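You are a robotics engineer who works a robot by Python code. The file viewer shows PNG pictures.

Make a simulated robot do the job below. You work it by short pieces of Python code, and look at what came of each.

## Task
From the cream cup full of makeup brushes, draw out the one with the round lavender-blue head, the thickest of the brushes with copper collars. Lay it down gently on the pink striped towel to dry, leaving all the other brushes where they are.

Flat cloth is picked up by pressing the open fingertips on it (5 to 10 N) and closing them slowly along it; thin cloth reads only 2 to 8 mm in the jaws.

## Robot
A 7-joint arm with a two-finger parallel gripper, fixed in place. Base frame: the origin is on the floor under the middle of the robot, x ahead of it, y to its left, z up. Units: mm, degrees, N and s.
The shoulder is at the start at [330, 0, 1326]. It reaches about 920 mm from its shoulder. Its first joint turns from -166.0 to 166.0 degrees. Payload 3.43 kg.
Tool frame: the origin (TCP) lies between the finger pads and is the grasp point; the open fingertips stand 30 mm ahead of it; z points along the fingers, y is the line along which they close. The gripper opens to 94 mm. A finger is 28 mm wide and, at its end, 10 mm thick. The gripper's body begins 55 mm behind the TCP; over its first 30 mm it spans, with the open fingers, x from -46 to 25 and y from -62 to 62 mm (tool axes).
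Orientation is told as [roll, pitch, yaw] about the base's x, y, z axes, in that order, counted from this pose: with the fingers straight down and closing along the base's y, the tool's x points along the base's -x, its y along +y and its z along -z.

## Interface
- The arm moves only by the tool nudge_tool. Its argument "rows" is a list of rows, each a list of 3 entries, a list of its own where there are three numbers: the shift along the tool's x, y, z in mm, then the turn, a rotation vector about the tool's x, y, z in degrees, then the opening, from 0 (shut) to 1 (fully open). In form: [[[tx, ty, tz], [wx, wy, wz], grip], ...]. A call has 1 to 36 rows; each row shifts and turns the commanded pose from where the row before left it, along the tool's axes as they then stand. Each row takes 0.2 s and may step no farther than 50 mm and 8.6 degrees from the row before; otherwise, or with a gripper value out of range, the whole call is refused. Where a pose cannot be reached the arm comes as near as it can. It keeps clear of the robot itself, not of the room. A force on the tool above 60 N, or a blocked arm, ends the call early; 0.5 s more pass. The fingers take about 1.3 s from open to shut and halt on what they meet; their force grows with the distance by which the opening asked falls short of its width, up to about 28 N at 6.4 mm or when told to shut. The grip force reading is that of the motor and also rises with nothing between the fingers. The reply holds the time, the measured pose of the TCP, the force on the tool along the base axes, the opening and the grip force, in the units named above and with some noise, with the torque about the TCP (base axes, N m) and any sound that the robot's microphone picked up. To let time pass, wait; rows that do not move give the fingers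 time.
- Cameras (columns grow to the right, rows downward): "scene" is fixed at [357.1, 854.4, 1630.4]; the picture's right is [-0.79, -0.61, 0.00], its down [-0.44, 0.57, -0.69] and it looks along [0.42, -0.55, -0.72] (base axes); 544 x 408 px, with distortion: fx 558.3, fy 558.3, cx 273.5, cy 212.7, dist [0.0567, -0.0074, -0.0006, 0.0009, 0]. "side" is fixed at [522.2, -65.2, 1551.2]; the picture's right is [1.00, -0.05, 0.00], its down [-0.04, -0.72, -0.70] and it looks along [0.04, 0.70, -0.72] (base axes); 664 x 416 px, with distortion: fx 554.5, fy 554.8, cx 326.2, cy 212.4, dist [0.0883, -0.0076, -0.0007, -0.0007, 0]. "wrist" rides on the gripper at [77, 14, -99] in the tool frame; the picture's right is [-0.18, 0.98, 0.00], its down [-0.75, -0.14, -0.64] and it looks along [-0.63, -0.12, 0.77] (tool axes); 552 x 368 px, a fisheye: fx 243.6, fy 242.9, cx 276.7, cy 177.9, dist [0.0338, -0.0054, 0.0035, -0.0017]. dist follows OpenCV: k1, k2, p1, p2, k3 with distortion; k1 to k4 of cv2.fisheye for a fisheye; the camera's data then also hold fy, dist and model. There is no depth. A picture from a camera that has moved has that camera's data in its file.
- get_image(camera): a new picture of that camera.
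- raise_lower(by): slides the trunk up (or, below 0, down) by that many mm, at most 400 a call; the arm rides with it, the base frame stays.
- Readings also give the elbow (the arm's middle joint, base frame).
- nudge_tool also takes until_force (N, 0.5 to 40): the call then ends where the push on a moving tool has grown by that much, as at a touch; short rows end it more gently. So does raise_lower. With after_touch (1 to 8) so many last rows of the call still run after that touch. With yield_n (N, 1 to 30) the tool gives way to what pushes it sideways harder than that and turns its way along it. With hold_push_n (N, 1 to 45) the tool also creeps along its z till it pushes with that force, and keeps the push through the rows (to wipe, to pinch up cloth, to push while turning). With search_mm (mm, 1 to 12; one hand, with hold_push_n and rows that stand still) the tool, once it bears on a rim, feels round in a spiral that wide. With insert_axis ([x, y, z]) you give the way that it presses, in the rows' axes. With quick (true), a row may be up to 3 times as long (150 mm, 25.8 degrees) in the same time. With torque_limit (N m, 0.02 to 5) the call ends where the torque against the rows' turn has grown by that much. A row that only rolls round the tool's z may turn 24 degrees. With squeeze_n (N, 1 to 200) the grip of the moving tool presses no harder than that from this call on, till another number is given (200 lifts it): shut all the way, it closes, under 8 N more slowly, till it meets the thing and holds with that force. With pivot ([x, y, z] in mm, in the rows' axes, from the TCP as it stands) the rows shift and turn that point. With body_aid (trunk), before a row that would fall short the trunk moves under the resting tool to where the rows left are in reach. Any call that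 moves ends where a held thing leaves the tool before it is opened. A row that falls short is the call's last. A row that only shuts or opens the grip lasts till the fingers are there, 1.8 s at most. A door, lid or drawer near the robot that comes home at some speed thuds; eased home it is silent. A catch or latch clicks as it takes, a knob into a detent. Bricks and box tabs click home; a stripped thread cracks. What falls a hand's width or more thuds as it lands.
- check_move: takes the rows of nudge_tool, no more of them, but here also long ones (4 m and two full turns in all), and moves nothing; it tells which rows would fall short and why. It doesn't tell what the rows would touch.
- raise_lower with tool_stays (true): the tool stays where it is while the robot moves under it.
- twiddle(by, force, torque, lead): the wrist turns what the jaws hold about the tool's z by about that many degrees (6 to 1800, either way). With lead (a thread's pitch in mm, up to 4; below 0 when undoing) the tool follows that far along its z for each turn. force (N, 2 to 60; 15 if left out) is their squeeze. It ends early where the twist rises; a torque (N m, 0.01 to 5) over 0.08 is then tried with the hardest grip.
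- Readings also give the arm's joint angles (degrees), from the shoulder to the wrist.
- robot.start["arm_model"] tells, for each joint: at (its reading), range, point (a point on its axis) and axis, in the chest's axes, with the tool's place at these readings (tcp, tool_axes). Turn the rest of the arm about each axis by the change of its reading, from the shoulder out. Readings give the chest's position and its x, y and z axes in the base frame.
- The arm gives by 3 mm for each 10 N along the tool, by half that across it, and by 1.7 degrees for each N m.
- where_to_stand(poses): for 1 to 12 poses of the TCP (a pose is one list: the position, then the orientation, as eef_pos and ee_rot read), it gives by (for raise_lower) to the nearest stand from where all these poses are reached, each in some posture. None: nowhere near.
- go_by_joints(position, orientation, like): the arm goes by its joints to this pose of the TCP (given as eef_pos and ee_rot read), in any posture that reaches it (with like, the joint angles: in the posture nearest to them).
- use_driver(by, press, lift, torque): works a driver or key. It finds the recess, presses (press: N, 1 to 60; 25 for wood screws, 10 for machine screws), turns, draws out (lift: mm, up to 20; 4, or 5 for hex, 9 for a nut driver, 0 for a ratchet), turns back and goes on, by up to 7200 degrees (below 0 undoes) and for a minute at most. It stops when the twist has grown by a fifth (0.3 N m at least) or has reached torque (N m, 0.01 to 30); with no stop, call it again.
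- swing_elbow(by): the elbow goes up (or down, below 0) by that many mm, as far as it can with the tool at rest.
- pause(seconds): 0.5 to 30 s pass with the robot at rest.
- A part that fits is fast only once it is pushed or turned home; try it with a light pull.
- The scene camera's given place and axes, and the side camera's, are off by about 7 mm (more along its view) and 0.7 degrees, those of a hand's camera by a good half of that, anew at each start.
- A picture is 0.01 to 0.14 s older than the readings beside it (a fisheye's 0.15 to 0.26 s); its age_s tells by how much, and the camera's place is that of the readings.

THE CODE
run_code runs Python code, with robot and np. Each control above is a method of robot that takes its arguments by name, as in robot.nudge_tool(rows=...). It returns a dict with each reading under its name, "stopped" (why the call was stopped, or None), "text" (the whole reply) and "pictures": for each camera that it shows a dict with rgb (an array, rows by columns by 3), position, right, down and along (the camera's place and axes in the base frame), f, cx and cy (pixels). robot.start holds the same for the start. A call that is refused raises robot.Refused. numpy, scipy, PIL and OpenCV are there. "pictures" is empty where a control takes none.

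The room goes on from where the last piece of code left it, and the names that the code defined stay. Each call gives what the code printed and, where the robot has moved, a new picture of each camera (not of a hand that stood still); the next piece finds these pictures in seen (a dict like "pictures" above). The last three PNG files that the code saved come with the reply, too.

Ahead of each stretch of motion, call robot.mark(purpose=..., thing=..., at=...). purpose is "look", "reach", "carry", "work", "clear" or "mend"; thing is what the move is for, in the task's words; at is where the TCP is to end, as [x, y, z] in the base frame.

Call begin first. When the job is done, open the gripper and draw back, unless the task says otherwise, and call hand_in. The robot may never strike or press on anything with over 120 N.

Request:
begin()

```text
The code runs in /workdir/runs/start0.
time_s: 0.0
eef_pos: [298.5, 423.1, 1113.5]
ee_rot: [0.0, 0.0, 0.0]
ft_force: [0.3, 0.5, -0.5]
ft_torque: [0.01, 0.01, 0.02]
gripper_width: 93.8
grasp_force: 0.1
joint angles: [-40.1, 85.9, -87.7, 107.1, -93.2, 93.4, -32.9]
elbow: [588.6, 268.5, 1300.9]
trunk travel left (down, up): [-521.0, 89.0]
chest position: [330.0, 1.3, 1326.3]
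chest axes: [[1.0, 0.0004, -0.0001], [-0.0004, 1.0, -0.0001], [0.0001, 0.0001, 1.0]]
at 0 s; pictures: scene, wrist, side
```

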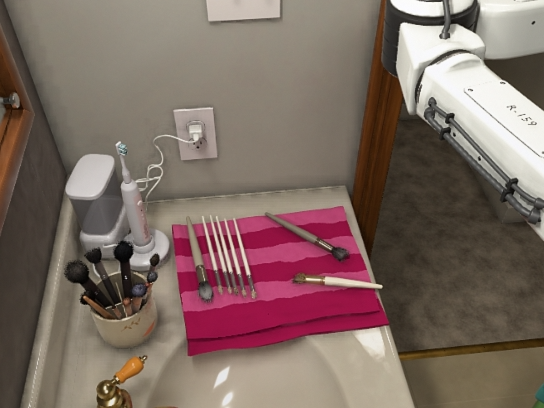

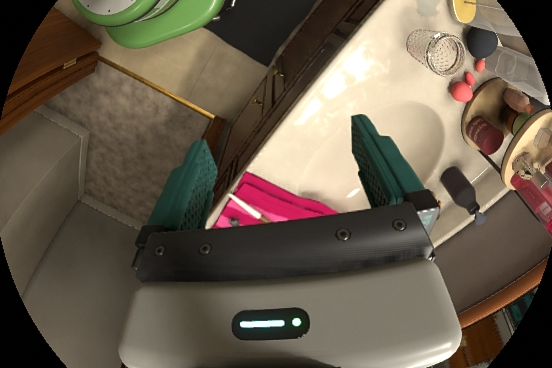

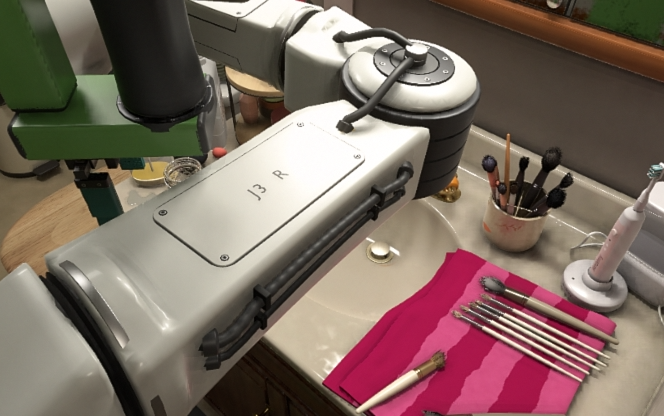

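```python
import cv2, pprint
from PIL import Image
S=robot.start
print({k:(v if k not in('pictures','text') else None) for k,v in S.items()})
for k,p in S['pictures'].items():
    print(k,{a:b for a,b in p.items() if a!='rgb'})
def crop(p,box,s,name):
    im=Image.fromarray(p['rgb'] if isinstance(p,dict) else p).crop(box)
    im=im.resize((im.width*s,im.height*s),Image.BICUBIC); im.save(name)
crop(S['pictures']['scene'],(50,220,190,360),7,'a.png')
crop(S['pictures']['side'],(460,120,600,260),7,'b.png')
```

```text
{'stopped': None, 'text': None, 'time_s': 0.0, 'eef_pos': [298.5, 423.1, 1113.5], 'ee_rot': [0.0, 0.0, 0.0], 'ft_force': [0.3, 0.5, -0.5], 'ft_torque': [0.01, 0.01, 0.02], 'gripper_width': 93.8, 'grasp_force': 0.1, 'joint angles': [-40.1, 85.9, -87.7, 107.1, -93.2, 93.4, -32.9], 'elbow': [588.6, 268.5, 1300.9], 'trunk travel left (down, up)': [-521.0, 89.0], 'chest position': [330.0, 1.3, 1326.3], 'chest axes': [[1.0, 0.0004, -0.0001], [-0.0004, 1.0, -0.0001], [0.0001, 0.0001, 1.0]], 'pictures': None, 'arm_model': {'at': [-40.13, 85.91, -87.71, 107.14, -93.24, 93.39, -32.93], 'range': [[-164.0, 164.0], [-66.0, 124.0], [-147.0, 147.0], [2.0, 147.0], [-164.0, 164.0], [-115.0, 115.0], [-172.0, 172.0]], 'point': [[-0.2, -0.2, 100.3], [-0.2, -0.2, 0.3], [84.7, 71.4, -7.7], [258.7, 267.1, -24.6], [190.7, 355.7, -20.5], [-31.9, 422.8, -7.3], [-31.9, 422.8, -77.3]], 'axis': [[0.0001, 0.0001, -1.0], [0.6446, -0.7646, 0.0], [0.7626, 0.6429, -0.0712], [0.0802, 0.0152, 0.9967], [-0.8381, 0.5424, 0.0591], [-0.5433, -0.8395, -0.0001], [0.0001, 0.0001, -1.0]], 'slides': [False, False, False, False, False, False, False], 'tcp': [-31.9, 422.8, -212.3], 'tool_axes': [[-1.0, -0.0004, -0.0001], [-0.0004, 1.0, 0.0001], [0.0001, 0.0001, -1.0]]}}
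scene {'position': array([ 357.1,  854.4, 1630.4]), 'right': array([-0.7917, -0.611 ,  0.    ]), 'down': array([-0.4402,  0.5704, -0.6934]), 'along': array([ 0.4237, -0.549 , -0.7205]), 'f': 558.3, 'cx': 273.5, 'cy': 212.7, 'fy': 558.3, 'dist': array([ 0.0567, -0.0074, -0.0006,  0.0009,  0.    ]), 'model': 'radial', 'age_s': 0.034}
wrist {'position': array([ 221.7,  438.6, 1211.6]), 'right': array([ 0.1829,  0.9831, -0.0017]), 'down': array([ 0.7529, -0.1391,  0.6432]), 'along': array([ 0.6322, -0.1189, -0.7657]), 'f': 243.6, 'cx': 276.7, 'cy': 177.9, 'fy': 242.9, 'dist': array([ 0.0338, -0.0054,  0.0035, -0.0017]), 'model': 'fisheye', 'age_s': 0.194}
side {'position': array([ 522.2,  -65.2, 1551.2]), 'right': array([ 0.9987, -0.0503,  0.    ]), 'down': array([-0.0361, -0.7169, -0.6962]), 'along': array([ 0.035 ,  0.6953, -0.7178]), 'f': 554.5, 'cx': 326.2, 'cy': 212.4, 'fy': 554.8, 'dist': array([ 0.0883, -0.0076, -0.0007, -0.0007,  0.    ]), 'model': 'radial', 'age_s': 0.041}
at 0 s; pictures: a.png, b.png
```

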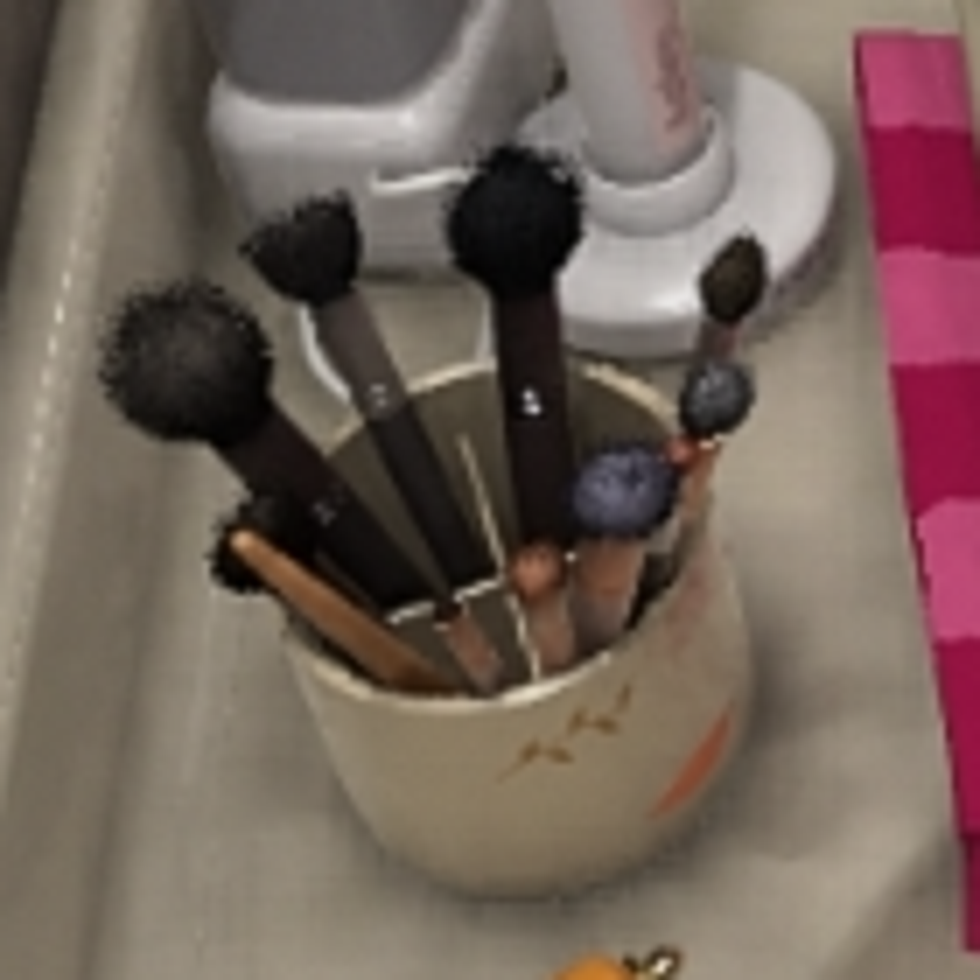

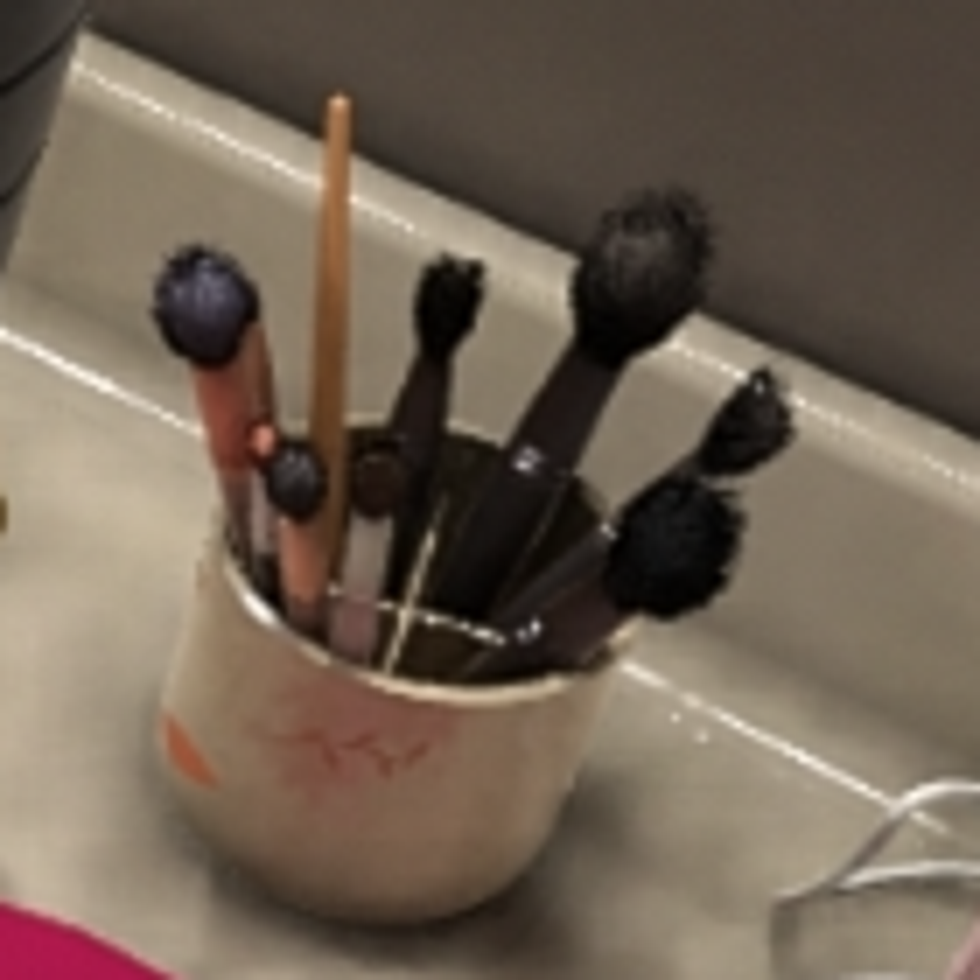

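```python
from scipy.spatial.transform import Rotation as Rot
def ray(p,uv):
    K=np.array([[p['f'],0,p['cx']],[0,p['fy'],p['cy']],[0,0,1.]])
    pt=np.array(uv,float).reshape(1,1,2)
    if p['model']=='fisheye': n=cv2.fisheye.undistortPoints(pt,K,np.array(p['dist']))[0,0]
    else: n=cv2.undistortPoints(pt,K,np.array(p['dist']))[0,0]
    d=n[0]*p['right']+n[1]*p['down']+p['along']
    return np.array(p['position']),d/np.linalg.norm(d)
def proj(p,X):
    X=np.atleast_2d(np.array(X,float))-p['position']
    C=X@np.array([p['right'],p['down'],p['along']]).T
    K=np.array([[p['f'],0,p['cx']],[0,p['fy'],p['cy']],[0,0,1.]])
    if p['model']=='fisheye':
        r=np.hypot(C[:,0],C[:,1]); th=np.arctan2(r,C[:,2]); k=p['dist']
        td=th*(1+k[0]*th**2+k[1]*th**4+k[2]*th**6+k[3]*th**8)
        return np.c_[p['cx']+p['f']*td*C[:,0]/r,p['cy']+p['fy']*td*C[:,1]/r]
    return cv2.projectPoints(C,np.zeros(3),np.zeros(3),K,np.array(p['dist']))[0][:,0]
def tri(*obs):
    A=np.zeros((3,3));b=np.zeros(3);R=[]
    for p,uv in obs:
        o,d=ray(p,uv);M=np.eye(3)-np.outer(d,d);A+=M;b+=M@o;R.append((o,M))
    X=np.linalg.solve(A,b)
    return X.round(1),[round(float(np.linalg.norm(M@(X-o))),1) for o,M in R]
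def onz(p,uv,z):
    o,d=ray(p,uv);return o+d*(z-o[2])/d[2]
def avg(cam,n=10):
    L=[robot.get_image(camera=cam)['pictures'][cam] for i in range(n)]
    p=dict(L[-1]);p['rgb']=np.mean([l['rgb'] for l in L],0).round().astype(np.uint8);return p
sc=avg('scene');sd=avg('side')
def cu(box,s,x,y): return (box[0]+(x+.5)/s-.5,box[1]+(y+.5)/s-.5)
A=lambda x,y:(sc,cu((50,220),7,x,y));B=lambda x,y:(sd,cu((460,120),7,x,y))
for n,a,b in [('lav',(623,490),(205,305)),('grey',(716,397),(295,478)),('olive',(733,277),(377,482)),('bigblack',(515,220),(672,545)),('fan',(305,250),(748,425)),('biggrey',(188,362),(643,275)),('woodtip',(243,540),(339,98)),('smallblk',(255,545),(449,303)),('tinypink',(681,452),(263,437)),('peach',(538,570),(250,335))]:
    print(n,tri(A(*a),B(*b)))
def gam(p,g=0.7): return (255*(p['rgb']/255.)**g).astype(np.uint8)
crop(gam(sc),(105,250,175,330),13,'a.png')
crop(gam(sd),(470,140,540,220),13,'b.png')
Image.fromarray(np.vstack([cv2.resize(sc['rgb'],(1088,816),interpolation=cv2.INTER_CUBIC),cv2.resize(sd['rgb'][:,120:],(1088,832),interpolation=cv2.INTER_CUBIC)])).save('c.png')
```

```text
lav (array([810.1, 591.8, 969.3]), [3.3, 3.3])
grey (array([825.2, 554.8, 949.9]), [2.9, 2.9])
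olive (array([834.9, 536.6, 965.7]), [2.4, 2.4])
bigblack (array([907.8, 541.6, 937.4]), [3.0, 3.0])
fan (array([936.8, 577.5, 939.4]), [2.7, 2.7])
biggrey (array([923.1, 618. , 950.3]), [2.9, 2.9])
woodtip (array([854. , 650.5, 980. ]), [3.2, 3.2])
smallblk (array([888.3, 634.2, 929.7]), [2.8, 2.8])
tinypink (array([821.7, 569.2, 948.9]), [3.4, 3.4])
peach (array([827.8, 606.9, 944.9]), [5.3, 5.3])
at 0 s; pictures: a.png, b.png, c.png
```

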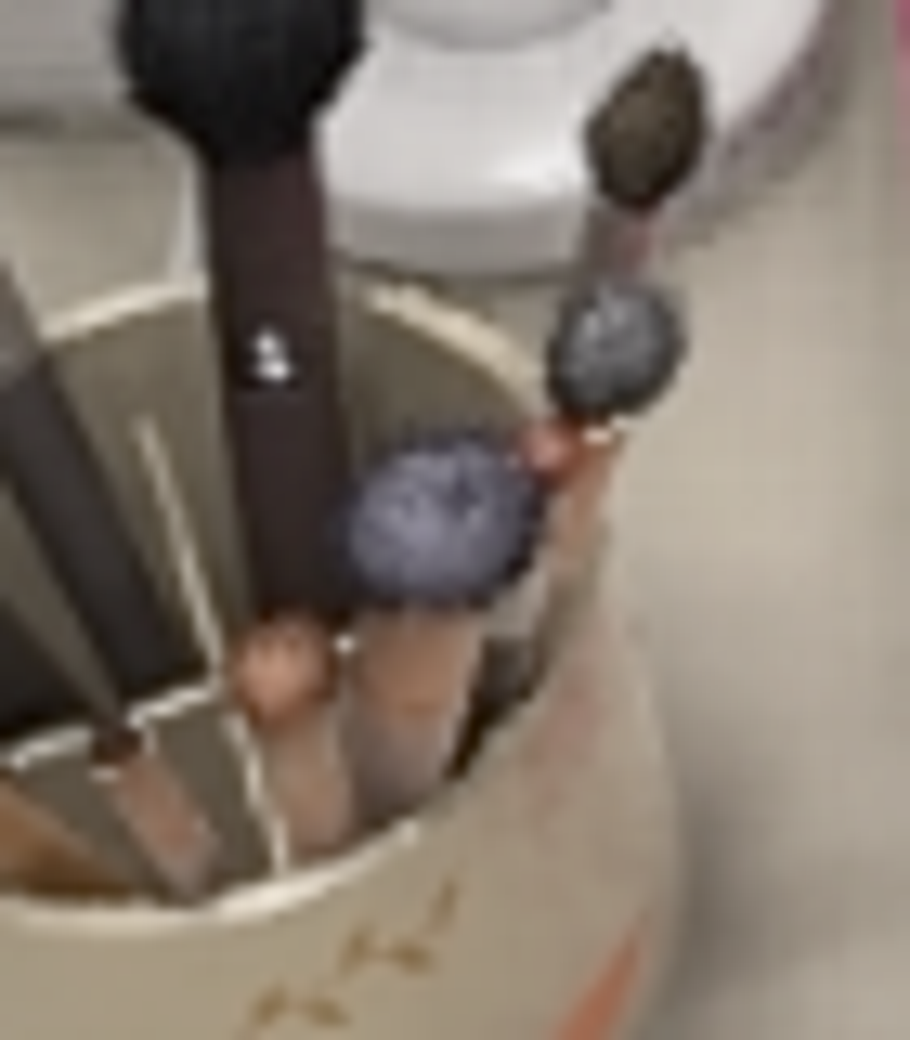

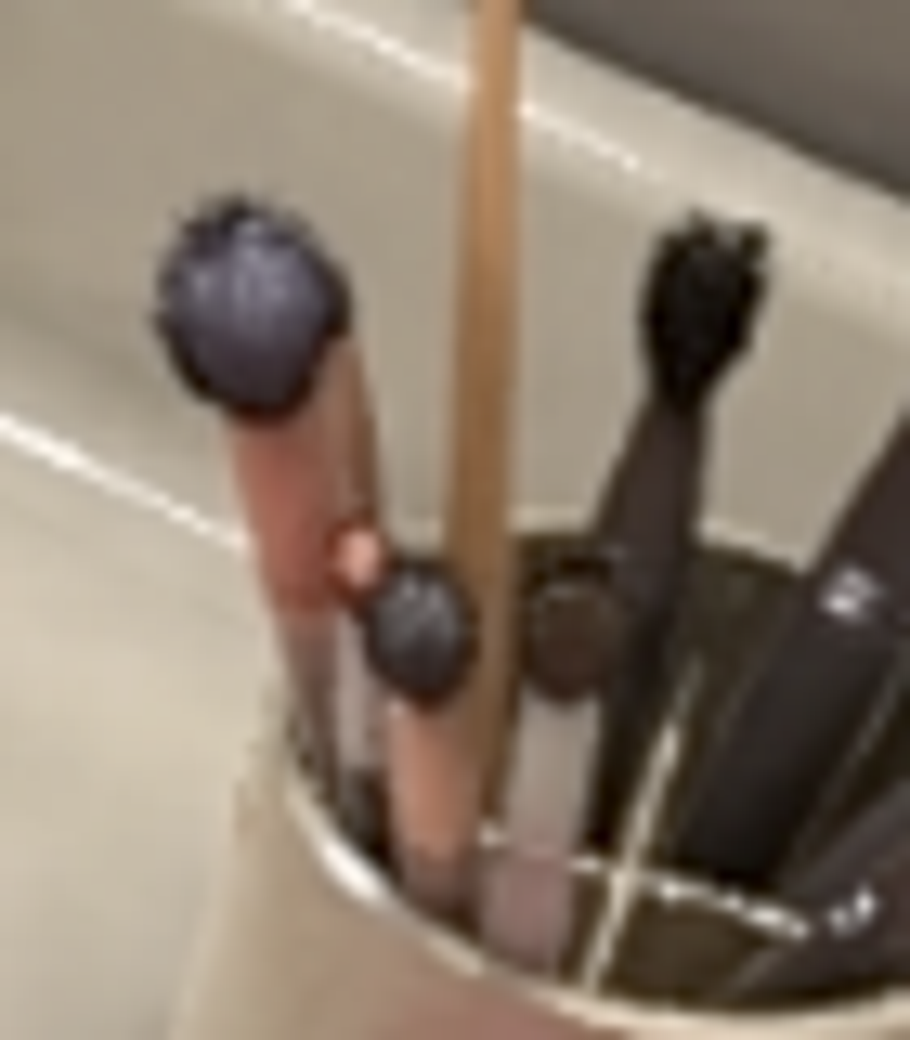

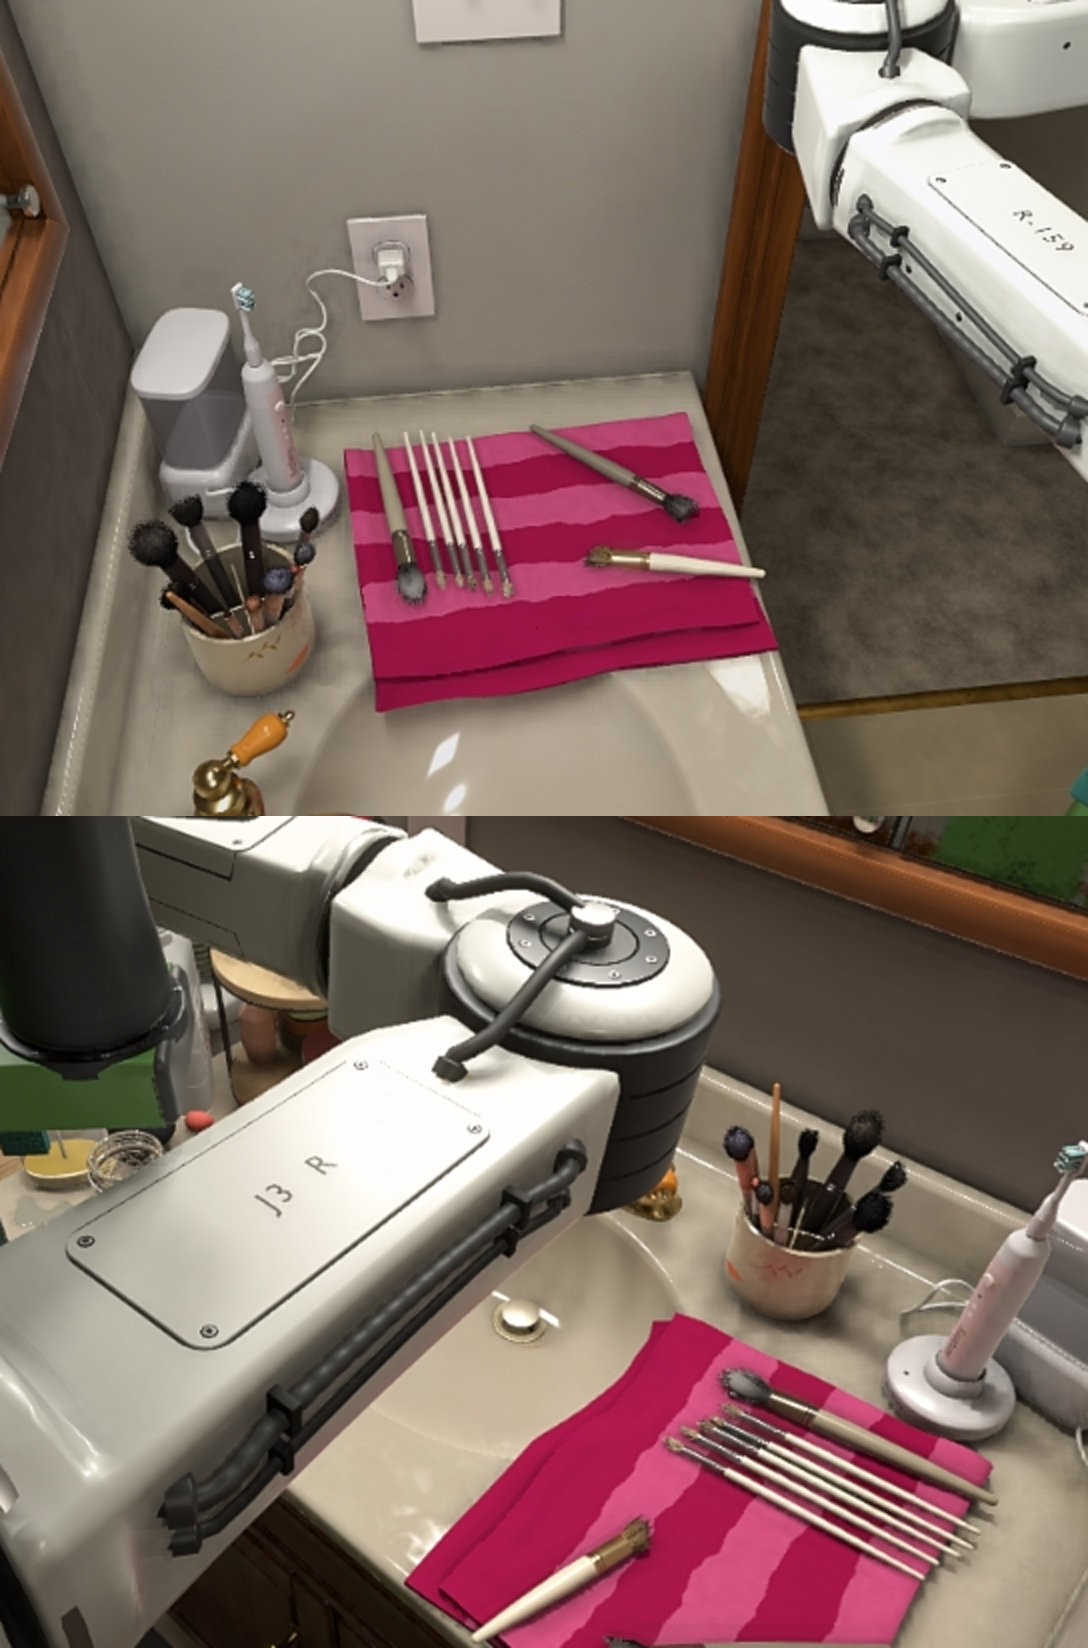

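```python
C=lambda x,y:(sc,((x+.5)/2-.5,(y+.5)/2-.5));D=lambda x,y:(sd,((x+.5)/2-.5+120,(y-816+.5)/2-.5))
for n,a,b in [('white tip',(765,574),(474,1642)),('white head',(598,556),(637,1530)),('grey head',(411,582),(746,1386)),('grey tip',(376,434),(996,1501)),('thin5 head',(508,590),(674,1443)),('thin5 tip',(468,438),(922,1577)),('towel c1',(377,711),(654,1322)),('towel c2',(777,650),(406,1585)),('towel c3',(345,450),(992,1461)),('toothbrush',(245,297),(1070,1160))]:
    print(n,tri(C(*a),D(*b)))
A2=lambda x,y:(sc,cu((105,250),13,x,y));B2=lambda x,y:(sd,cu((470,140),13,x,y))
for n,a,b in [('lav',(445,522),(252,310)),('collar end',(410,715),(300,610)),('grey',(613,350),(418,628)),('grey collar end',(572,550),(432,855)),('pink',(550,447),(357,553)),('peach',(283,672),(325,360)),('div',(222,682),(628,880))]:
    print(n,tri(A2(*a),B2(*b)))
# rim
from scipy.optimize import least_squares
rimA=[(290,625),(340,685),(420,702),(500,700),(580,675),(640,630),(690,560),(660,405),(600,368),(470,367),(400,392),(330,445)]
rimB=[(222,560),(260,615),(330,660),(420,688),(520,690),(590,665),(635,620),(605,510),(520,455),(380,420)]
def f(x):
    r=[]
    for P,L in((A,rimA),(B,rimB)):
        for q in L:
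            p,uv=P(*q);r.append(np.linalg.norm(onz(p,uv,x[2])[:2]-x[:2])-x[3])
    return r
r=least_squares(f,[860,590,900,45]);print(r.x,np.round(r.fun,1))
for n,a in [('t1',(345,450)),('t2',(686,412)),('t3',(777,650)),('t4',(377,711)),('dark tip',(532,428)),('dark head',(685,510)),('wall',(690,373)),('wall2',(290,403))]:
    print(n,onz(*C(*a),805).round())
```

```text
white tip (array([574.4, 263.7, 819.9]), [5.8, 5.8])
white head (array([701.2, 339.7, 822.5]), [4.3, 4.3])
grey head (array([814.6, 463.7, 822.1]), [3.2, 3.2])
grey tip (array([964. , 352.4, 824.6]), [4.0, 4.0])
thin5 head (array([745.2, 415.3, 817.1]), [4.8, 4.8])
thin5 tip (array([891.1, 297.8, 820.4]), [4.3, 4.3])
towel c1 (array([766.4, 562.1, 787.7]), [2.8, 2.8])
towel c2 (array([530.6, 315.4, 802.6]), [6.0, 6.0])
towel c3 (array([974.9, 385.8, 823.6]), [4.9, 4.9])
toothbrush (array([ 967.2,  456.3, 1064.1]), [1.5, 1.5])
lav (array([810.1, 591.6, 968.9]), [3.4, 3.4])
collar end (array([827.7, 592.7, 917.1]), [3.3, 3.3])
grey (array([825.4, 555.1, 949.7]), [2.9, 2.9])
grey collar end (array([838. , 559.9, 905.3]), [3.5, 3.5])
pink (array([821.6, 569. , 949.1]), [3.2, 3.2])
peach (array([827. , 607.4, 945.1]), [4.9, 4.9])
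div (array([879.2, 586.9, 871.7]), [2.9, 2.9])
[876.87800328 588.42792745 893.51830587  47.93680476] [-2.4  0.5 -0.1  1.4  3.1  3.   2.9  1.1  0.8 -1.9 -2.6 -3.6 -3.5 -3.2
 -3.2 -2.1  0.2  2.   4.3  4.   0.5 -1.3]
t1 [983. 376. 805.]
t2 [741. 122. 805.]
t3 [524. 316. 805.]
t4 [755. 568. 805.]
dark tip [853. 238. 805.]
dark head [670. 234. 805.]
wall [770.  70. 805.]
wall2 [1076.  364.  805.]
at 0 s; pictures: none, as the robot has not moved
```

```python
wr=avg('wrist')
crop(gam(wr),(120,90,460,280),3,'a.png')
crop(gam(sd),(0,60,230,260),4,'b.png')
AM=S['arm_model']
def fk(q,chest):
    R=np.eye(3);t=np.zeros(3);pts=[]
    for i in range(7):
        a=np.array(AM['axis'][i]);p=np.array(AM['point'][i]);pts.append(R@p+t+chest)
        Ri=Rot.from_rotvec(a/np.linalg.norm(a)*np.radians(q[i]-AM['at'][i])).as_matrix()
        t=R@(p-Ri@p)+t;R=R@Ri
    return R@np.array(AM['tcp'])+t+chest,R@np.array(AM['tool_axes']).T,np.array(pts)
R0=np.diag([-1.,1,-1])
def rpy2R(r): return Rot.from_euler('xyz',r,degrees=True).as_matrix()@R0
def R2rpy(R): return Rot.from_matrix(R@R0.T).as_euler('xyz',degrees=True)
lo,hi=np.array(AM['range']).T
def ik(P,R,chest,q0,w=0.02):
    def f(q):
        p,r,_=fk(q,chest)
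        return np.r_[p-P,300*Rot.from_matrix(r@R.T).as_rotvec(),w*(q-q0)]
    s=least_squares(f,np.clip(q0,lo+1,hi-1),bounds=(lo,hi));return s.x,np.linalg.norm(s.fun[:6])
q0=np.array(S['joint angles'])
for dz in (0,-100,-200):
    ch=np.array([330,1,1326+dz])
    Rg=rpy2R([0,-85,12]);Pg=np.array([818,592,945])-25*Rg[:,2]
    q,e=ik(Pg,Rg,ch,q0);print(dz,'grasp',q.round(),round(e,1),fk(q,ch)[2][3].round())
    for az,P in((134,[700,400,840]),(0,[820,285,840]),(-46,[785,320,840])):
        q2,e=ik(np.array(P),rpy2R([0,24,az]),ch,q);print('   ',az,q2.round(),round(e,1),fk(q2,ch)[2][3].round())
# finger pixel geometry
p0=np.array(S['eef_pos']);Rs=rpy2R(S['ee_rot'])
for X in ([14,47,30],[-14,47,30],[14,-47,30],[-14,-47,30],[0,47,30],[0,-47,30],[14,47,0],[-14,47,0],[14,-47,0],[-14,-47,0]):
    print(X,((proj(wr,p0+Rs@X)[0]-[120,90])*3).round())
```

```text
0 grasp [ -58.   68. -123.   16. -164.   64.  -59.] 0.1 [ 480.  304. 1170.]
    134 [ -34.   92. -147.   84. -109.   53. -172.] 126.4 [ 626.  227. 1309.]
    0 [ -18.   67. -147.    8.  -26.   83. -160.] 1.7 [ 636.  125. 1153.]
    -46 [   4.   53.  -76.   47. -102.   76.  -97.] 0.0 [ 633.   19. 1110.]
-100 grasp [ -48.   87. -133.   49. -153.   77.  -57.] 0.0 [ 556.  294. 1183.]
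    134 [ -34.  105. -147.   95. -103.   54. -172.] 129.8 [ 622.  223. 1292.]
    0 [  -3.   69.  -84.   36.  -92.   95. -141.] 0.0 [ 675.   57. 1097.]
    -46 [  9.  64. -86.  61. -91.  79. -85.] 0.0 [ 666.  -16. 1066.]
-200 grasp [ -43.   99. -130.   62. -149.   80.  -62.] 0.0 [ 579.  276. 1163.]
    134 [ -34.  118. -147.  103.  -97.   53. -172.] 144.0 [ 603.  210. 1271.]
    0 [   1.   77.  -84.   47.  -86.  102. -133.] 0.0 [ 692.   32. 1045.]
    -46 [ 11.  72. -84.  69. -85.  84. -78.] 0.0 [ 685.  -30. 1018.]
[14, 47, 30] [691.  60.]
[-14, 47, 30] [693. 178.]
[14, -47, 30] [230. 137.]
[-14, -47, 30] [274. 240.]
[0, 47, 30] [692. 122.]
[0, -47, 30] [253. 191.]
[14, 47, 0] [737. 138.]
[-14, 47, 0] [731. 269.]
[14, -47, 0] [186. 223.]
[-14, -47, 0] [244. 334.]
at 0 s; pictures: a.png, b.png
```

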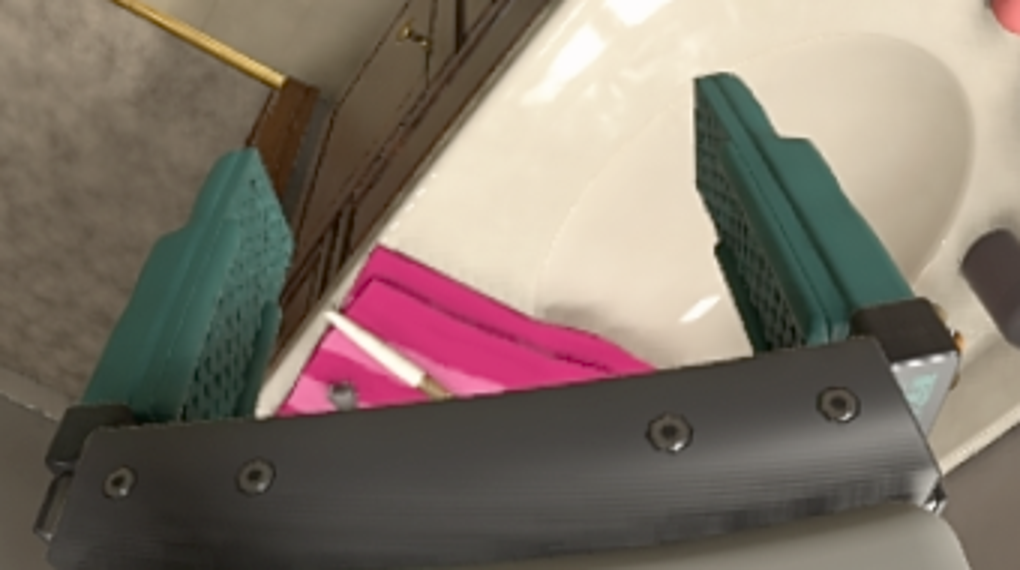

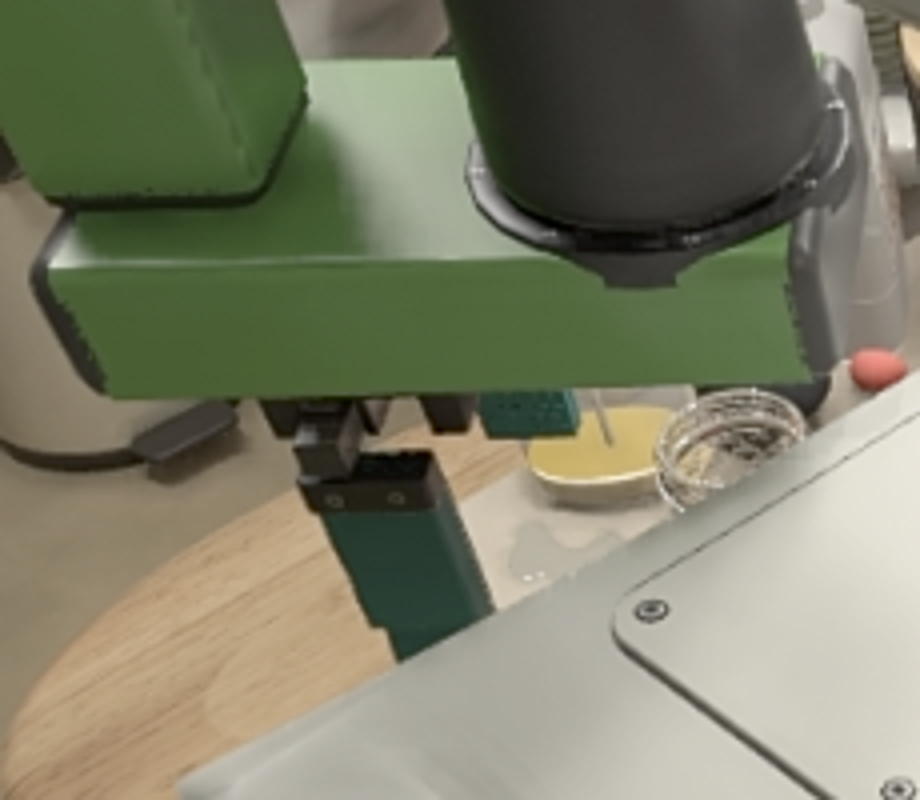

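```python
from scipy.spatial.transform import Slerp, RotationSpline
from scipy.interpolate import CubicSpline
cur=S
def pose(r=None):
    r=r or cur; return np.array(r['eef_pos'],float),rpy2R(r['ee_rot'])
def torows(P0,R0_,Ps,Rs,gs):
    rows=[];p,R=P0,R0_
    for P,Rn,g in zip(Ps,Rs,gs):
        rows.append([(R.T@(P-p)).round(3).tolist(),np.degrees(Rot.from_matrix(R.T@Rn).as_rotvec()).round(3).tolist(),float(g)]);p,R=P,Rn
    return rows
def ease(n,a=0.25):
    t=(np.arange(n)+.5)/n;v=np.minimum(1,np.minimum(t,1-t)/a);v=np.sin(v*np.pi/2);return np.cumsum(v)/v.sum()
def line(P1,R1,g0,g1,n,start=None):
    P0,Ra=start or pose();s=ease(n)
    sl=Slerp([0,1],Rot.from_matrix([Ra,R1]))
    return torows(P0,Ra,[P0+(P1-P0)*k for k in s],sl(np.clip(s,0,1)).as_matrix(),[g1]*n if g0 is None else g0+(g1-g0)*s)
def show(r): print({k:r[k] for k in r if k not in('pictures','text','chest axes')})
def frame(b,az,down):
    z=np.array([np.cos(np.radians(az))*np.cos(np.radians(down)),np.sin(np.radians(az))*np.cos(np.radians(down)),-np.sin(np.radians(down))])
    y=np.cross(b,z);y/=np.linalg.norm(y);return np.c_[np.cross(y,z),y,z]
b=np.array([-17.6,-1.1,51.8]);b/=np.linalg.norm(b)
Rg=frame(b,15,3);print(Rg.round(2),R2rpy(Rg))
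Pg=np.array([819,592,942])-23*Rg[:,2]
P1=Pg-105*Rg[:,2]+[0,0,35];print(Pg,P1)
print(robot.where_to_stand(poses=[list(Pg)+list(R2rpy(Rg)),list(P1)+list(R2rpy(Rg)),list(Pg+150*b)+list(R2rpy(Rg)),[725,292,840]+list(R2rpy(rpy2R([0,22,180])))])['text'])
ch=np.array([330,1,1206]);q=q0
Pa=p0-[0,0,120];sl=Slerp([0,1],Rot.from_matrix([Rs,Rg]))
for k in np.linspace(0,1,9):
    q,e=ik(Pa+(P1-Pa)*k,sl(k).as_matrix(),ch,q);pts=fk(q,ch)[2];print(q.round(),round(e,1),pts[3].round(),pts[5].round())
q,e=ik(Pg,Rg,ch,q);print(q.round(),e)
q,e=ik(Pg+150*b,Rg,ch,q);print(q.round(),e)
for az in(-140,-160,-180,-226):
    q2,e=ik(np.array([725,292,840]),rpy2R([0,22,az]),ch,np.r_[-10,80,-90,80,-90,60,30]);print(az,q2.round(),e)
```

```text
[[-0.03 -0.26  0.96]
 [-0.08  0.96  0.26]
 [-1.   -0.07 -0.05]] [-52.60510627 -85.05626785  67.70808968]
[796.81415265 586.05532012 943.20372699] [695.53093651 558.91656415 983.6990024 ]
by: -300.0
[-40.  86. -88. 107. -93.  93. -33.] 0.0 [ 589.  268. 1181.] [ 299.  423. 1199.]
[-39.  90. -91. 105. -97.  97. -38.] 0.0 [ 592.  266. 1209.] [ 310.  436. 1194.]
[ -39.   94.  -95.  103. -102.   99.  -43.] 0.0 [ 593.  264. 1232.] [ 322.  447. 1181.]
[ -40.   98. -100.  100. -109.  100.  -47.] 0.0 [ 591.  264. 1250.] [ 338.  458. 1162.]
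[ -40.  100. -106.   98. -116.  100.  -50.] 0.0 [ 587.  265. 1262.] [ 358.  468. 1137.]
[ -41.  102. -112.   95. -124.  100.  -53.] 0.0 [ 582.  268. 1268.] [ 383.  477. 1106.]
[ -43.  102. -118.   91. -133.   99.  -54.] 0.0 [ 578.  273. 1266.] [ 414.  486. 1072.]
[ -44.  101. -125.   86. -142.   97.  -55.] 0.0 [ 572.  280. 1256.] [ 452.  496. 1034.]
[ -46.   99. -132.   78. -151.   95.  -55.] 0.0 [ 567.  287. 1237.] [498. 506. 994.]
[ -46.   89. -133.   55. -157.   78.  -60.] 0.006343947746829098
[ -42.  108. -128.   75. -148.   86.  -65.] 0.0038897769900527943
-140 [  17.   80. -106.  104. -122.   64.   56.] 0.009405240620936619
-160 [  14.   78. -104.  103. -127.   74.   77.] 0.011212003094990293
-180 [  10.   78. -103.  101. -127.   82.   97.] 0.012229911228738757
-226 [   1.   79. -103.   88. -116.   92.  137.] 0.013961154316035541
at 0 s; pictures: scene, wrist, side
```

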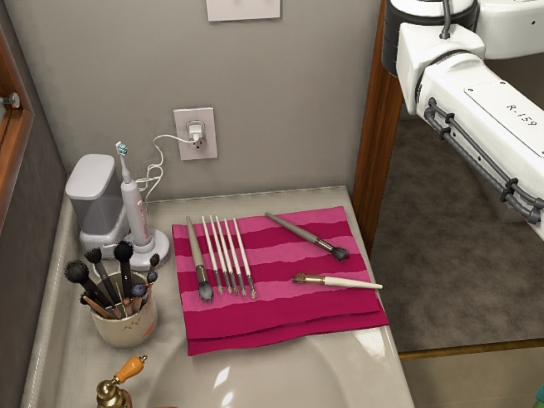

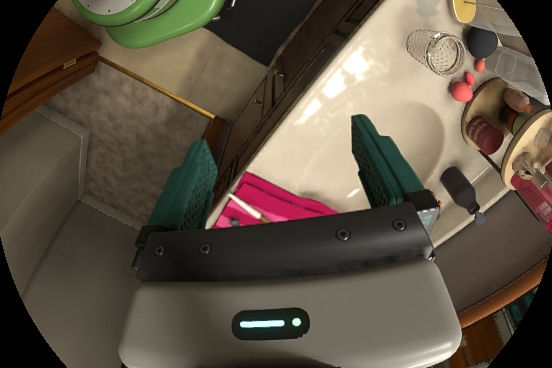

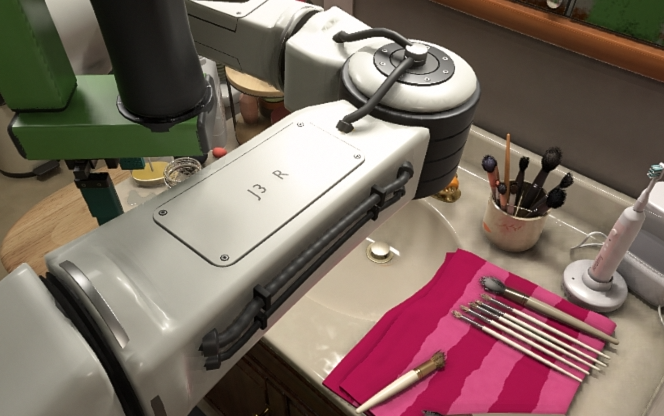

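```python
Rp=rpy2R([0,22,-170])
for dz in (0,120,160,200,250):
    o=np.array([0,0,dz])
    Ps=[P1+o,Pg+o,Pg+150*b+o,np.array([725,400,1080])+o,np.array([725,292,840])+o]
    Rm=Rot.from_rotvec(Rot.from_matrix(Rg.T@Rp).as_rotvec()*0.5).as_matrix()
    rows=torows(p0,Rs,Ps,[Rg,Rg,Rg,Rg@Rm,Rp],[.3]*5)
    print(dz,robot.check_move(rows=rows)['text'])
    print('  ',[robot.where_to_stand(poses=[list(P)+list(R2rpy(R))])['text'] for P,R in zip(Ps,[Rg,Rg,Rg,Rg@Rm,Rp])])
print(np.degrees(Rot.from_matrix(Rg.T@Rp).as_rotvec()))
```

```text
0 would fall short: row 3, 4, 5 (row 3: the arm would meet the robot's body; short by 56.0 mm and 0.0 degrees; another posture of the arm reaches the last pose; with body_aid the robot looks for a place from which the rows are in reach)
   ['by: -200.0', 'by: -300.0', 'by: -200.0', 'by: 0.0', 'by: 0.0']
120 would fall short: row 1, 2, 3, 4, 5 (row 1: the arm would meet the robot's body; short by 19.0 mm and 4.0 degrees; another posture of the arm reaches the last pose; with body_aid the robot looks for a place from which the rows are in reach)
   ['by: 0.0', 'by: -200.0', 'by: -100.0', 'by: 0.0', 'by: 0.0']
160 would fall short: row 1, 2, 3, 4, 5 (row 1: the arm would meet the robot's body; short by 14.0 mm and 3.0 degrees; another posture of the arm reaches the last pose; with body_aid the robot looks for a place from which the rows are in reach)
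   ['by: 0.0', 'by: -200.0', 'by: 0.0', 'by: 0.0', 'by: 0.0']
200 would fall short: row 1, 2, 3, 4, 5 (row 1: the arm would meet the robot's body; short by 261.0 mm and 54.0 degrees; another posture of the arm reaches the last pose; with body_aid the robot looks for a place from which the rows are in reach)
   ['by: 0.0', 'by: -100.0', 'by: 0.0', 'by: 0.0', 'by: 0.0']
250 would fall short: row 1, 2, 3, 4, 5 (row 1: the arm would meet the robot's body; short by 305.0 mm and 62.0 degrees; another posture of the arm reaches the last pose; with body_aid the robot looks for a place from which the rows are in reach)
   ['by: 0.0', 'by: -100.0', 'by: 0.0', 'by: 0.0', 'by: 0.0']
[ -93.57978155    2.97236557 -146.40687448]
at 0 s; pictures: scene, wrist, side
```

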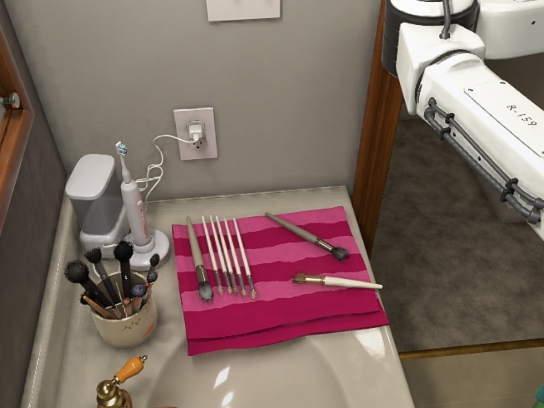

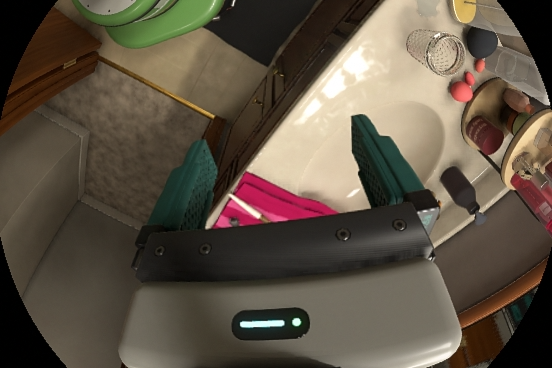

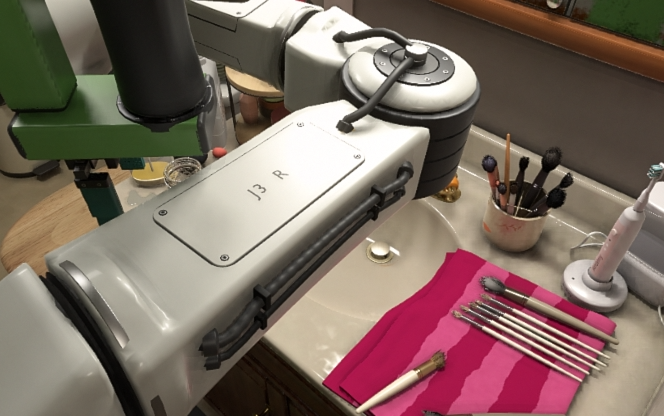

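```python
def seg(Pa,Ra,Pb,Rb,n,rv=None):
    if rv is None: rv=Rot.from_matrix(Ra.T@Rb).as_rotvec()
    return [Pa+(Pb-Pa)*k for k in np.arange(1,n+1)/n],[Ra@Rot.from_rotvec(rv*k).as_matrix() for k in np.arange(1,n+1)/n]
def short(t): return t[:150]
flip=np.diag([-1.,-1,1])
G=np.array([819,592,942.])
for dz in (0,50,100,150,200,250,300):
    o=np.array([0,0,dz])
    for az,down in ((15,3),(25,8),(15,12)):
        R=frame(b,az,down);Pg_=G-23*R[:,2];P1_=Pg_-105*R[:,2]+[0,0,25]
        rows=torows(p0,Rs,[P1_+o,Pg_+o,Pg_+150*b+o],[R]*3,[.3]*3)
        print(dz,'under',az,down,short(robot.check_move(rows=rows)['text']))
    R=frame(b,15,12);Pg_=G-23*R[:,2];P1_=Pg_-105*R[:,2]+[0,0,25]
    for sg in (1,-1):
        Rmid=Rs@Rot.from_rotvec(Rot.from_matrix(Rs.T@R).as_rotvec()*.5).as_matrix()@Rot.from_euler('z',90*sg,degrees=True).as_matrix()
        rows=torows(p0,Rs,[(p0+P1_+o)/2,P1_+o,Pg_+o,Pg_+150*b+o],[Rmid]+[R@flip]*3,[.3]*4)
        print(dz,'top',sg,short(robot.check_move(rows=rows)['text']))
```

```text
0 under 15 3 would fall short: row 3 (row 3: the arm would meet the robot's body; short by 56.0 mm and 0.0 degrees; another posture of the arm reaches the last pos
0 under 25 8 would fall short: row 3 (row 3: the arm would meet the robot's body; short by 85.0 mm and 0.0 degrees; another posture of the arm reaches the last pos
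0 under 15 12 every row is in reach
0 top 1 every row is in reach
0 top -1 would fall short: row 2, 3, 4 (row 2: the arm would meet the robot's body; short by 169.0 mm and 80.0 degrees; another posture of the arm reaches the 
50 under 15 3 would fall short: row 3 (row 3: the arm would meet the robot's body; short by 93.0 mm and 0.0 degrees; another posture of the arm reaches the last pos
50 under 25 8 would fall short: row 1, 2, 3 (row 1: the arm would meet the robot's body; short by 4.0 mm and 1.0 degrees; another posture of the arm reaches the las
50 under 15 12 every row is in reach
50 top 1 every row is in reach
50 top -1 would fall short: row 2, 3, 4 (row 2: the arm would meet the robot's body; short by 172.0 mm and 84.0 degrees; another posture of the arm reaches the 
100 under 15 3 would fall short: row 1, 2, 3 (row 1: the arm would meet the robot's body; short by 17.0 mm and 4.0 degrees; another posture of the arm reaches the la
100 under 25 8 every row is in reach
100 under 15 12 every row is in reach
100 top 1 every row is in reach
100 top -1 would fall short: row 2, 3, 4 (row 2: the arm would meet the robot's body; short by 169.0 mm and 83.0 degrees; another posture of the arm reaches the 
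150 under 15 3 would fall short: row 1, 2, 3 (row 1: the arm would meet the robot's body; short by 18.0 mm and 4.0 degrees; another posture of the arm reaches the la
150 under 25 8 every row is in reach
150 under 15 12 every row is in reach
150 top 1 every row is in reach
150 top -1 would fall short: row 1, 2, 3, 4 (row 1: the arm would meet the robot's body; short by 96.0 mm and 47.0 degrees; another posture of the arm reaches th
200 under 15 3 would fall short: row 1, 2, 3 (row 1: the arm would meet the robot's body; short by 250.0 mm and 52.0 degrees; another posture of the arm reaches the 
200 under 25 8 every row is in reach
200 under 15 12 every row is in reach
200 top 1 every row is in reach
200 top -1 would fall short: row 1, 2, 3, 4 (row 1: the arm would meet the robot's body; short by 115.0 mm and 56.0 degrees; another posture of the arm reaches t
250 under 15 3 would fall short: row 1, 2, 3 (row 1: the arm would meet the robot's body; short by 298.0 mm and 61.0 degrees; another posture of the arm reaches the 
250 under 25 8 every row is in reach
250 under 15 12 would fall short: row 1 (row 1: the arm would meet the robot's body; short by 272.0 mm and 49.0 degrees; another posture of the arm reaches the last p
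250 top 1 would fall short: row 1 (row 1: the arm would meet the robot's body; short by 3.0 mm and 1.0 degrees; another posture of the arm reaches the last pose
250 top -1 would fall short: row 1, 2, 3, 4 (row 1: the arm would meet the robot's body; short by 131.0 mm and 62.0 degrees; another posture of the arm reaches t
300 under 15 3 would fall short: row 1, 2, 3 (row 1: the arm would meet the robot's body; short by 330.0 mm and 65.0 degrees; another posture of the arm reaches the 
300 under 25 8 every row is in reach
300 under 15 12 would fall short: row 1, 2 (row 1: the arm would meet the robot's body; short by 331.0 mm and 58.0 degrees; another posture of the arm reaches the las
300 top 1 would fall short: row 1 (row 1: the arm would meet the robot's body; short by 20.0 mm and 8.0 degrees; another posture of the arm reaches the last pos
300 top -1 would fall short: row 1, 2, 3, 4 (row 1: the arm would meet the robot's body; short by 143.0 mm and 65.0 degrees; another posture of the arm reaches t
at 0 s; pictures: scene, wrist, side
```

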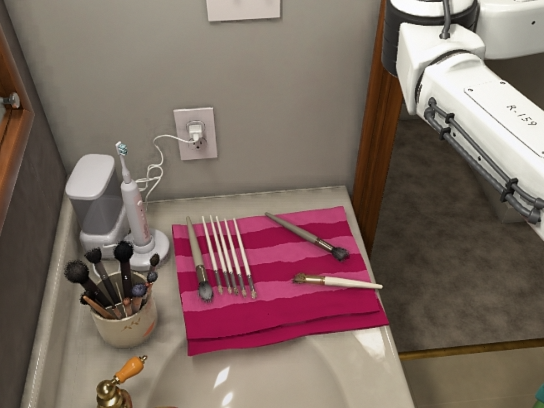

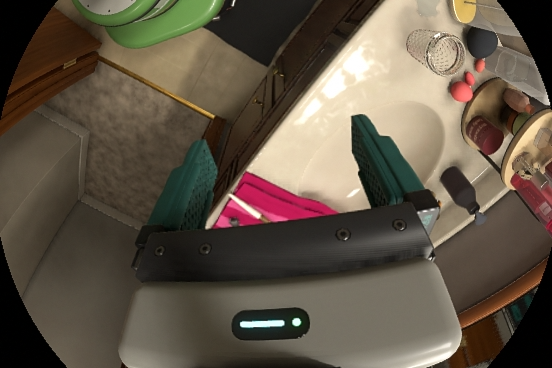

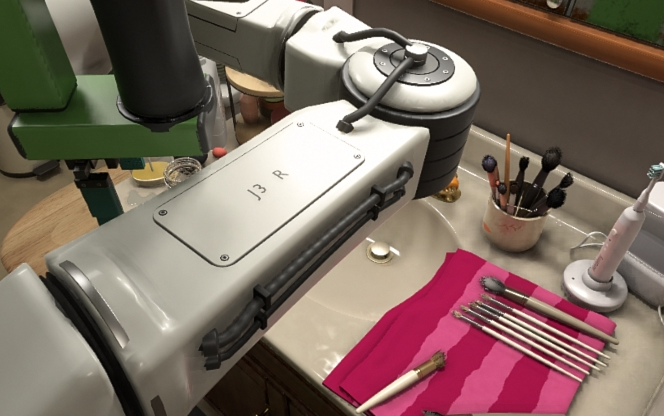

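```python
print('tap handle',tri(C(256,742),D(668,1180)),tri(C(228,790),D(654,1205)))
def carry_R(Rg_,Rp_,yawtot,n):
    # world yaw by yawtot, rest by slerp
    Rz=lambda a:Rot.from_euler('z',a,degrees=True).as_matrix()
    sl=Slerp([0,1],Rot.from_matrix([Rg_,Rz(-yawtot)@Rp_]))
    return lambda ky,kp:Rz(yawtot*ky)@sl(np.clip(kp,0,1)).as_matrix()
def placeR(Rg_,b_,az):
    # orientation with brush axis level toward az, tool y level
    bt=Rg_.T@b_; yt=np.array([0,1.,0]); dn=np.cross(bt,yt); dn*=np.sign(dn[2]); dn/=np.linalg.norm(dn)
    h=np.array([np.cos(np.radians(az)),np.sin(np.radians(az)),0]);D_=np.array([0,0,-1.])
    return np.c_[h,D_,np.cross(h,D_)]@np.c_[bt,dn,np.cross(bt,dn)].T
for dz in (0,100,150):
  o=np.array([0,0,dz])
  R=frame(b,17,11);Pg_=G-25*R[:,2];P1_=Pg_-105*R[:,2]+[0,0,25];P2=Pg_+150*b
  for cfg,az,Pp in (('under',-170,[725,292,845]),('under',-226,[700,400,845]),('under',-140,[725,292,845]),('top',134,[700,400,845]),('top',90,[760,350,845]),('top',0,[815,285,845])):
    if cfg=='under': Rg_=R;Ps=[P1_+o];Rs_=[R]
    else:
        Rg_=R@flip;Rmid=Rs@Rot.from_rotvec(Rot.from_matrix(Rs.T@R).as_rotvec()*.5).as_matrix()@Rot.from_euler('z',90,degrees=True).as_matrix()
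        Ps=[(p0+P1_+o)/2,P1_+o];Rs_=[Rmid,Rg_]
    Ps+=[Pg_+o,P2+o];Rs_+=[Rg_]*2
    Rp_=placeR(Rg_,b,az);F=carry_R(Rg_,Rp_,az-17,0);Pp=np.array(Pp,float)
    for k in np.linspace(0,1,7)[1:]:
        Ps.append(P2+(Pp+[0,0,110]-P2)*k+o);Rs_.append(F(k,k))
    Ps.append(Pp+o);Rs_.append(Rp_)
    try: print(dz,cfg,az,short(robot.check_move(rows=torows(p0,Rs,Ps,Rs_,[.3]*len(Ps)))['text']))
    except Exception as e: print(dz,cfg,az,e)
```

```text
tap handle (array([785.1, 661.9, 865.2]), [5.0, 5.0]) (array([793. , 688.6, 812.1]), [2.2, 2.2])
0 under -170 every row is in reach
0 under -226 would fall short: row 5, 6, 7, 8 (row 5: the arm is stretched; short by 31.0 mm and 36.0 degrees; another posture of the arm reaches the last pose; wi
0 under -140 every row is in reach
0 top 134 every row is in reach
0 top 90 every row is in reach
0 top 0 would fall short: row 11 (row 11: joint 4 at its end (1 is at the shoulder); short by 35.0 mm and 0.0 degrees; another posture of the arm reaches the 
100 under -170 would fall short: row 5, 6, 7, 8 (row 5: the arm would meet the robot's body; short by 25.0 mm and 17.0 degrees; another posture of the arm reaches th
100 under -226 would fall short: row 4, 5, 6, 7, 8, 9, 10 (row 4: the arm would meet the robot's body; short by 35.0 mm and 41.0 degrees; another posture of the arm 
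100 under -140 every row is in reach
100 top 134 every row is in reach
100 top 90 every row is in reach
100 top 0 every row is in reach
150 under -170 would fall short: row 4, 5, 6, 7, 8, 9, 10 (row 4: the arm would meet the robot's body; short by 26.0 mm and 19.0 degrees; another posture of the arm 
150 under -226 would fall short: row 4, 5, 6, 7, 8, 9, 10 (row 4: the arm would meet the robot's body; short by 32.0 mm and 37.0 degrees; another posture of the arm 
150 under -140 every row is in reach
150 top 134 every row is in reach
150 top 90 every row is in reach
150 top 0 every row is in reach
at 0 s; pictures: scene, wrist, side
```

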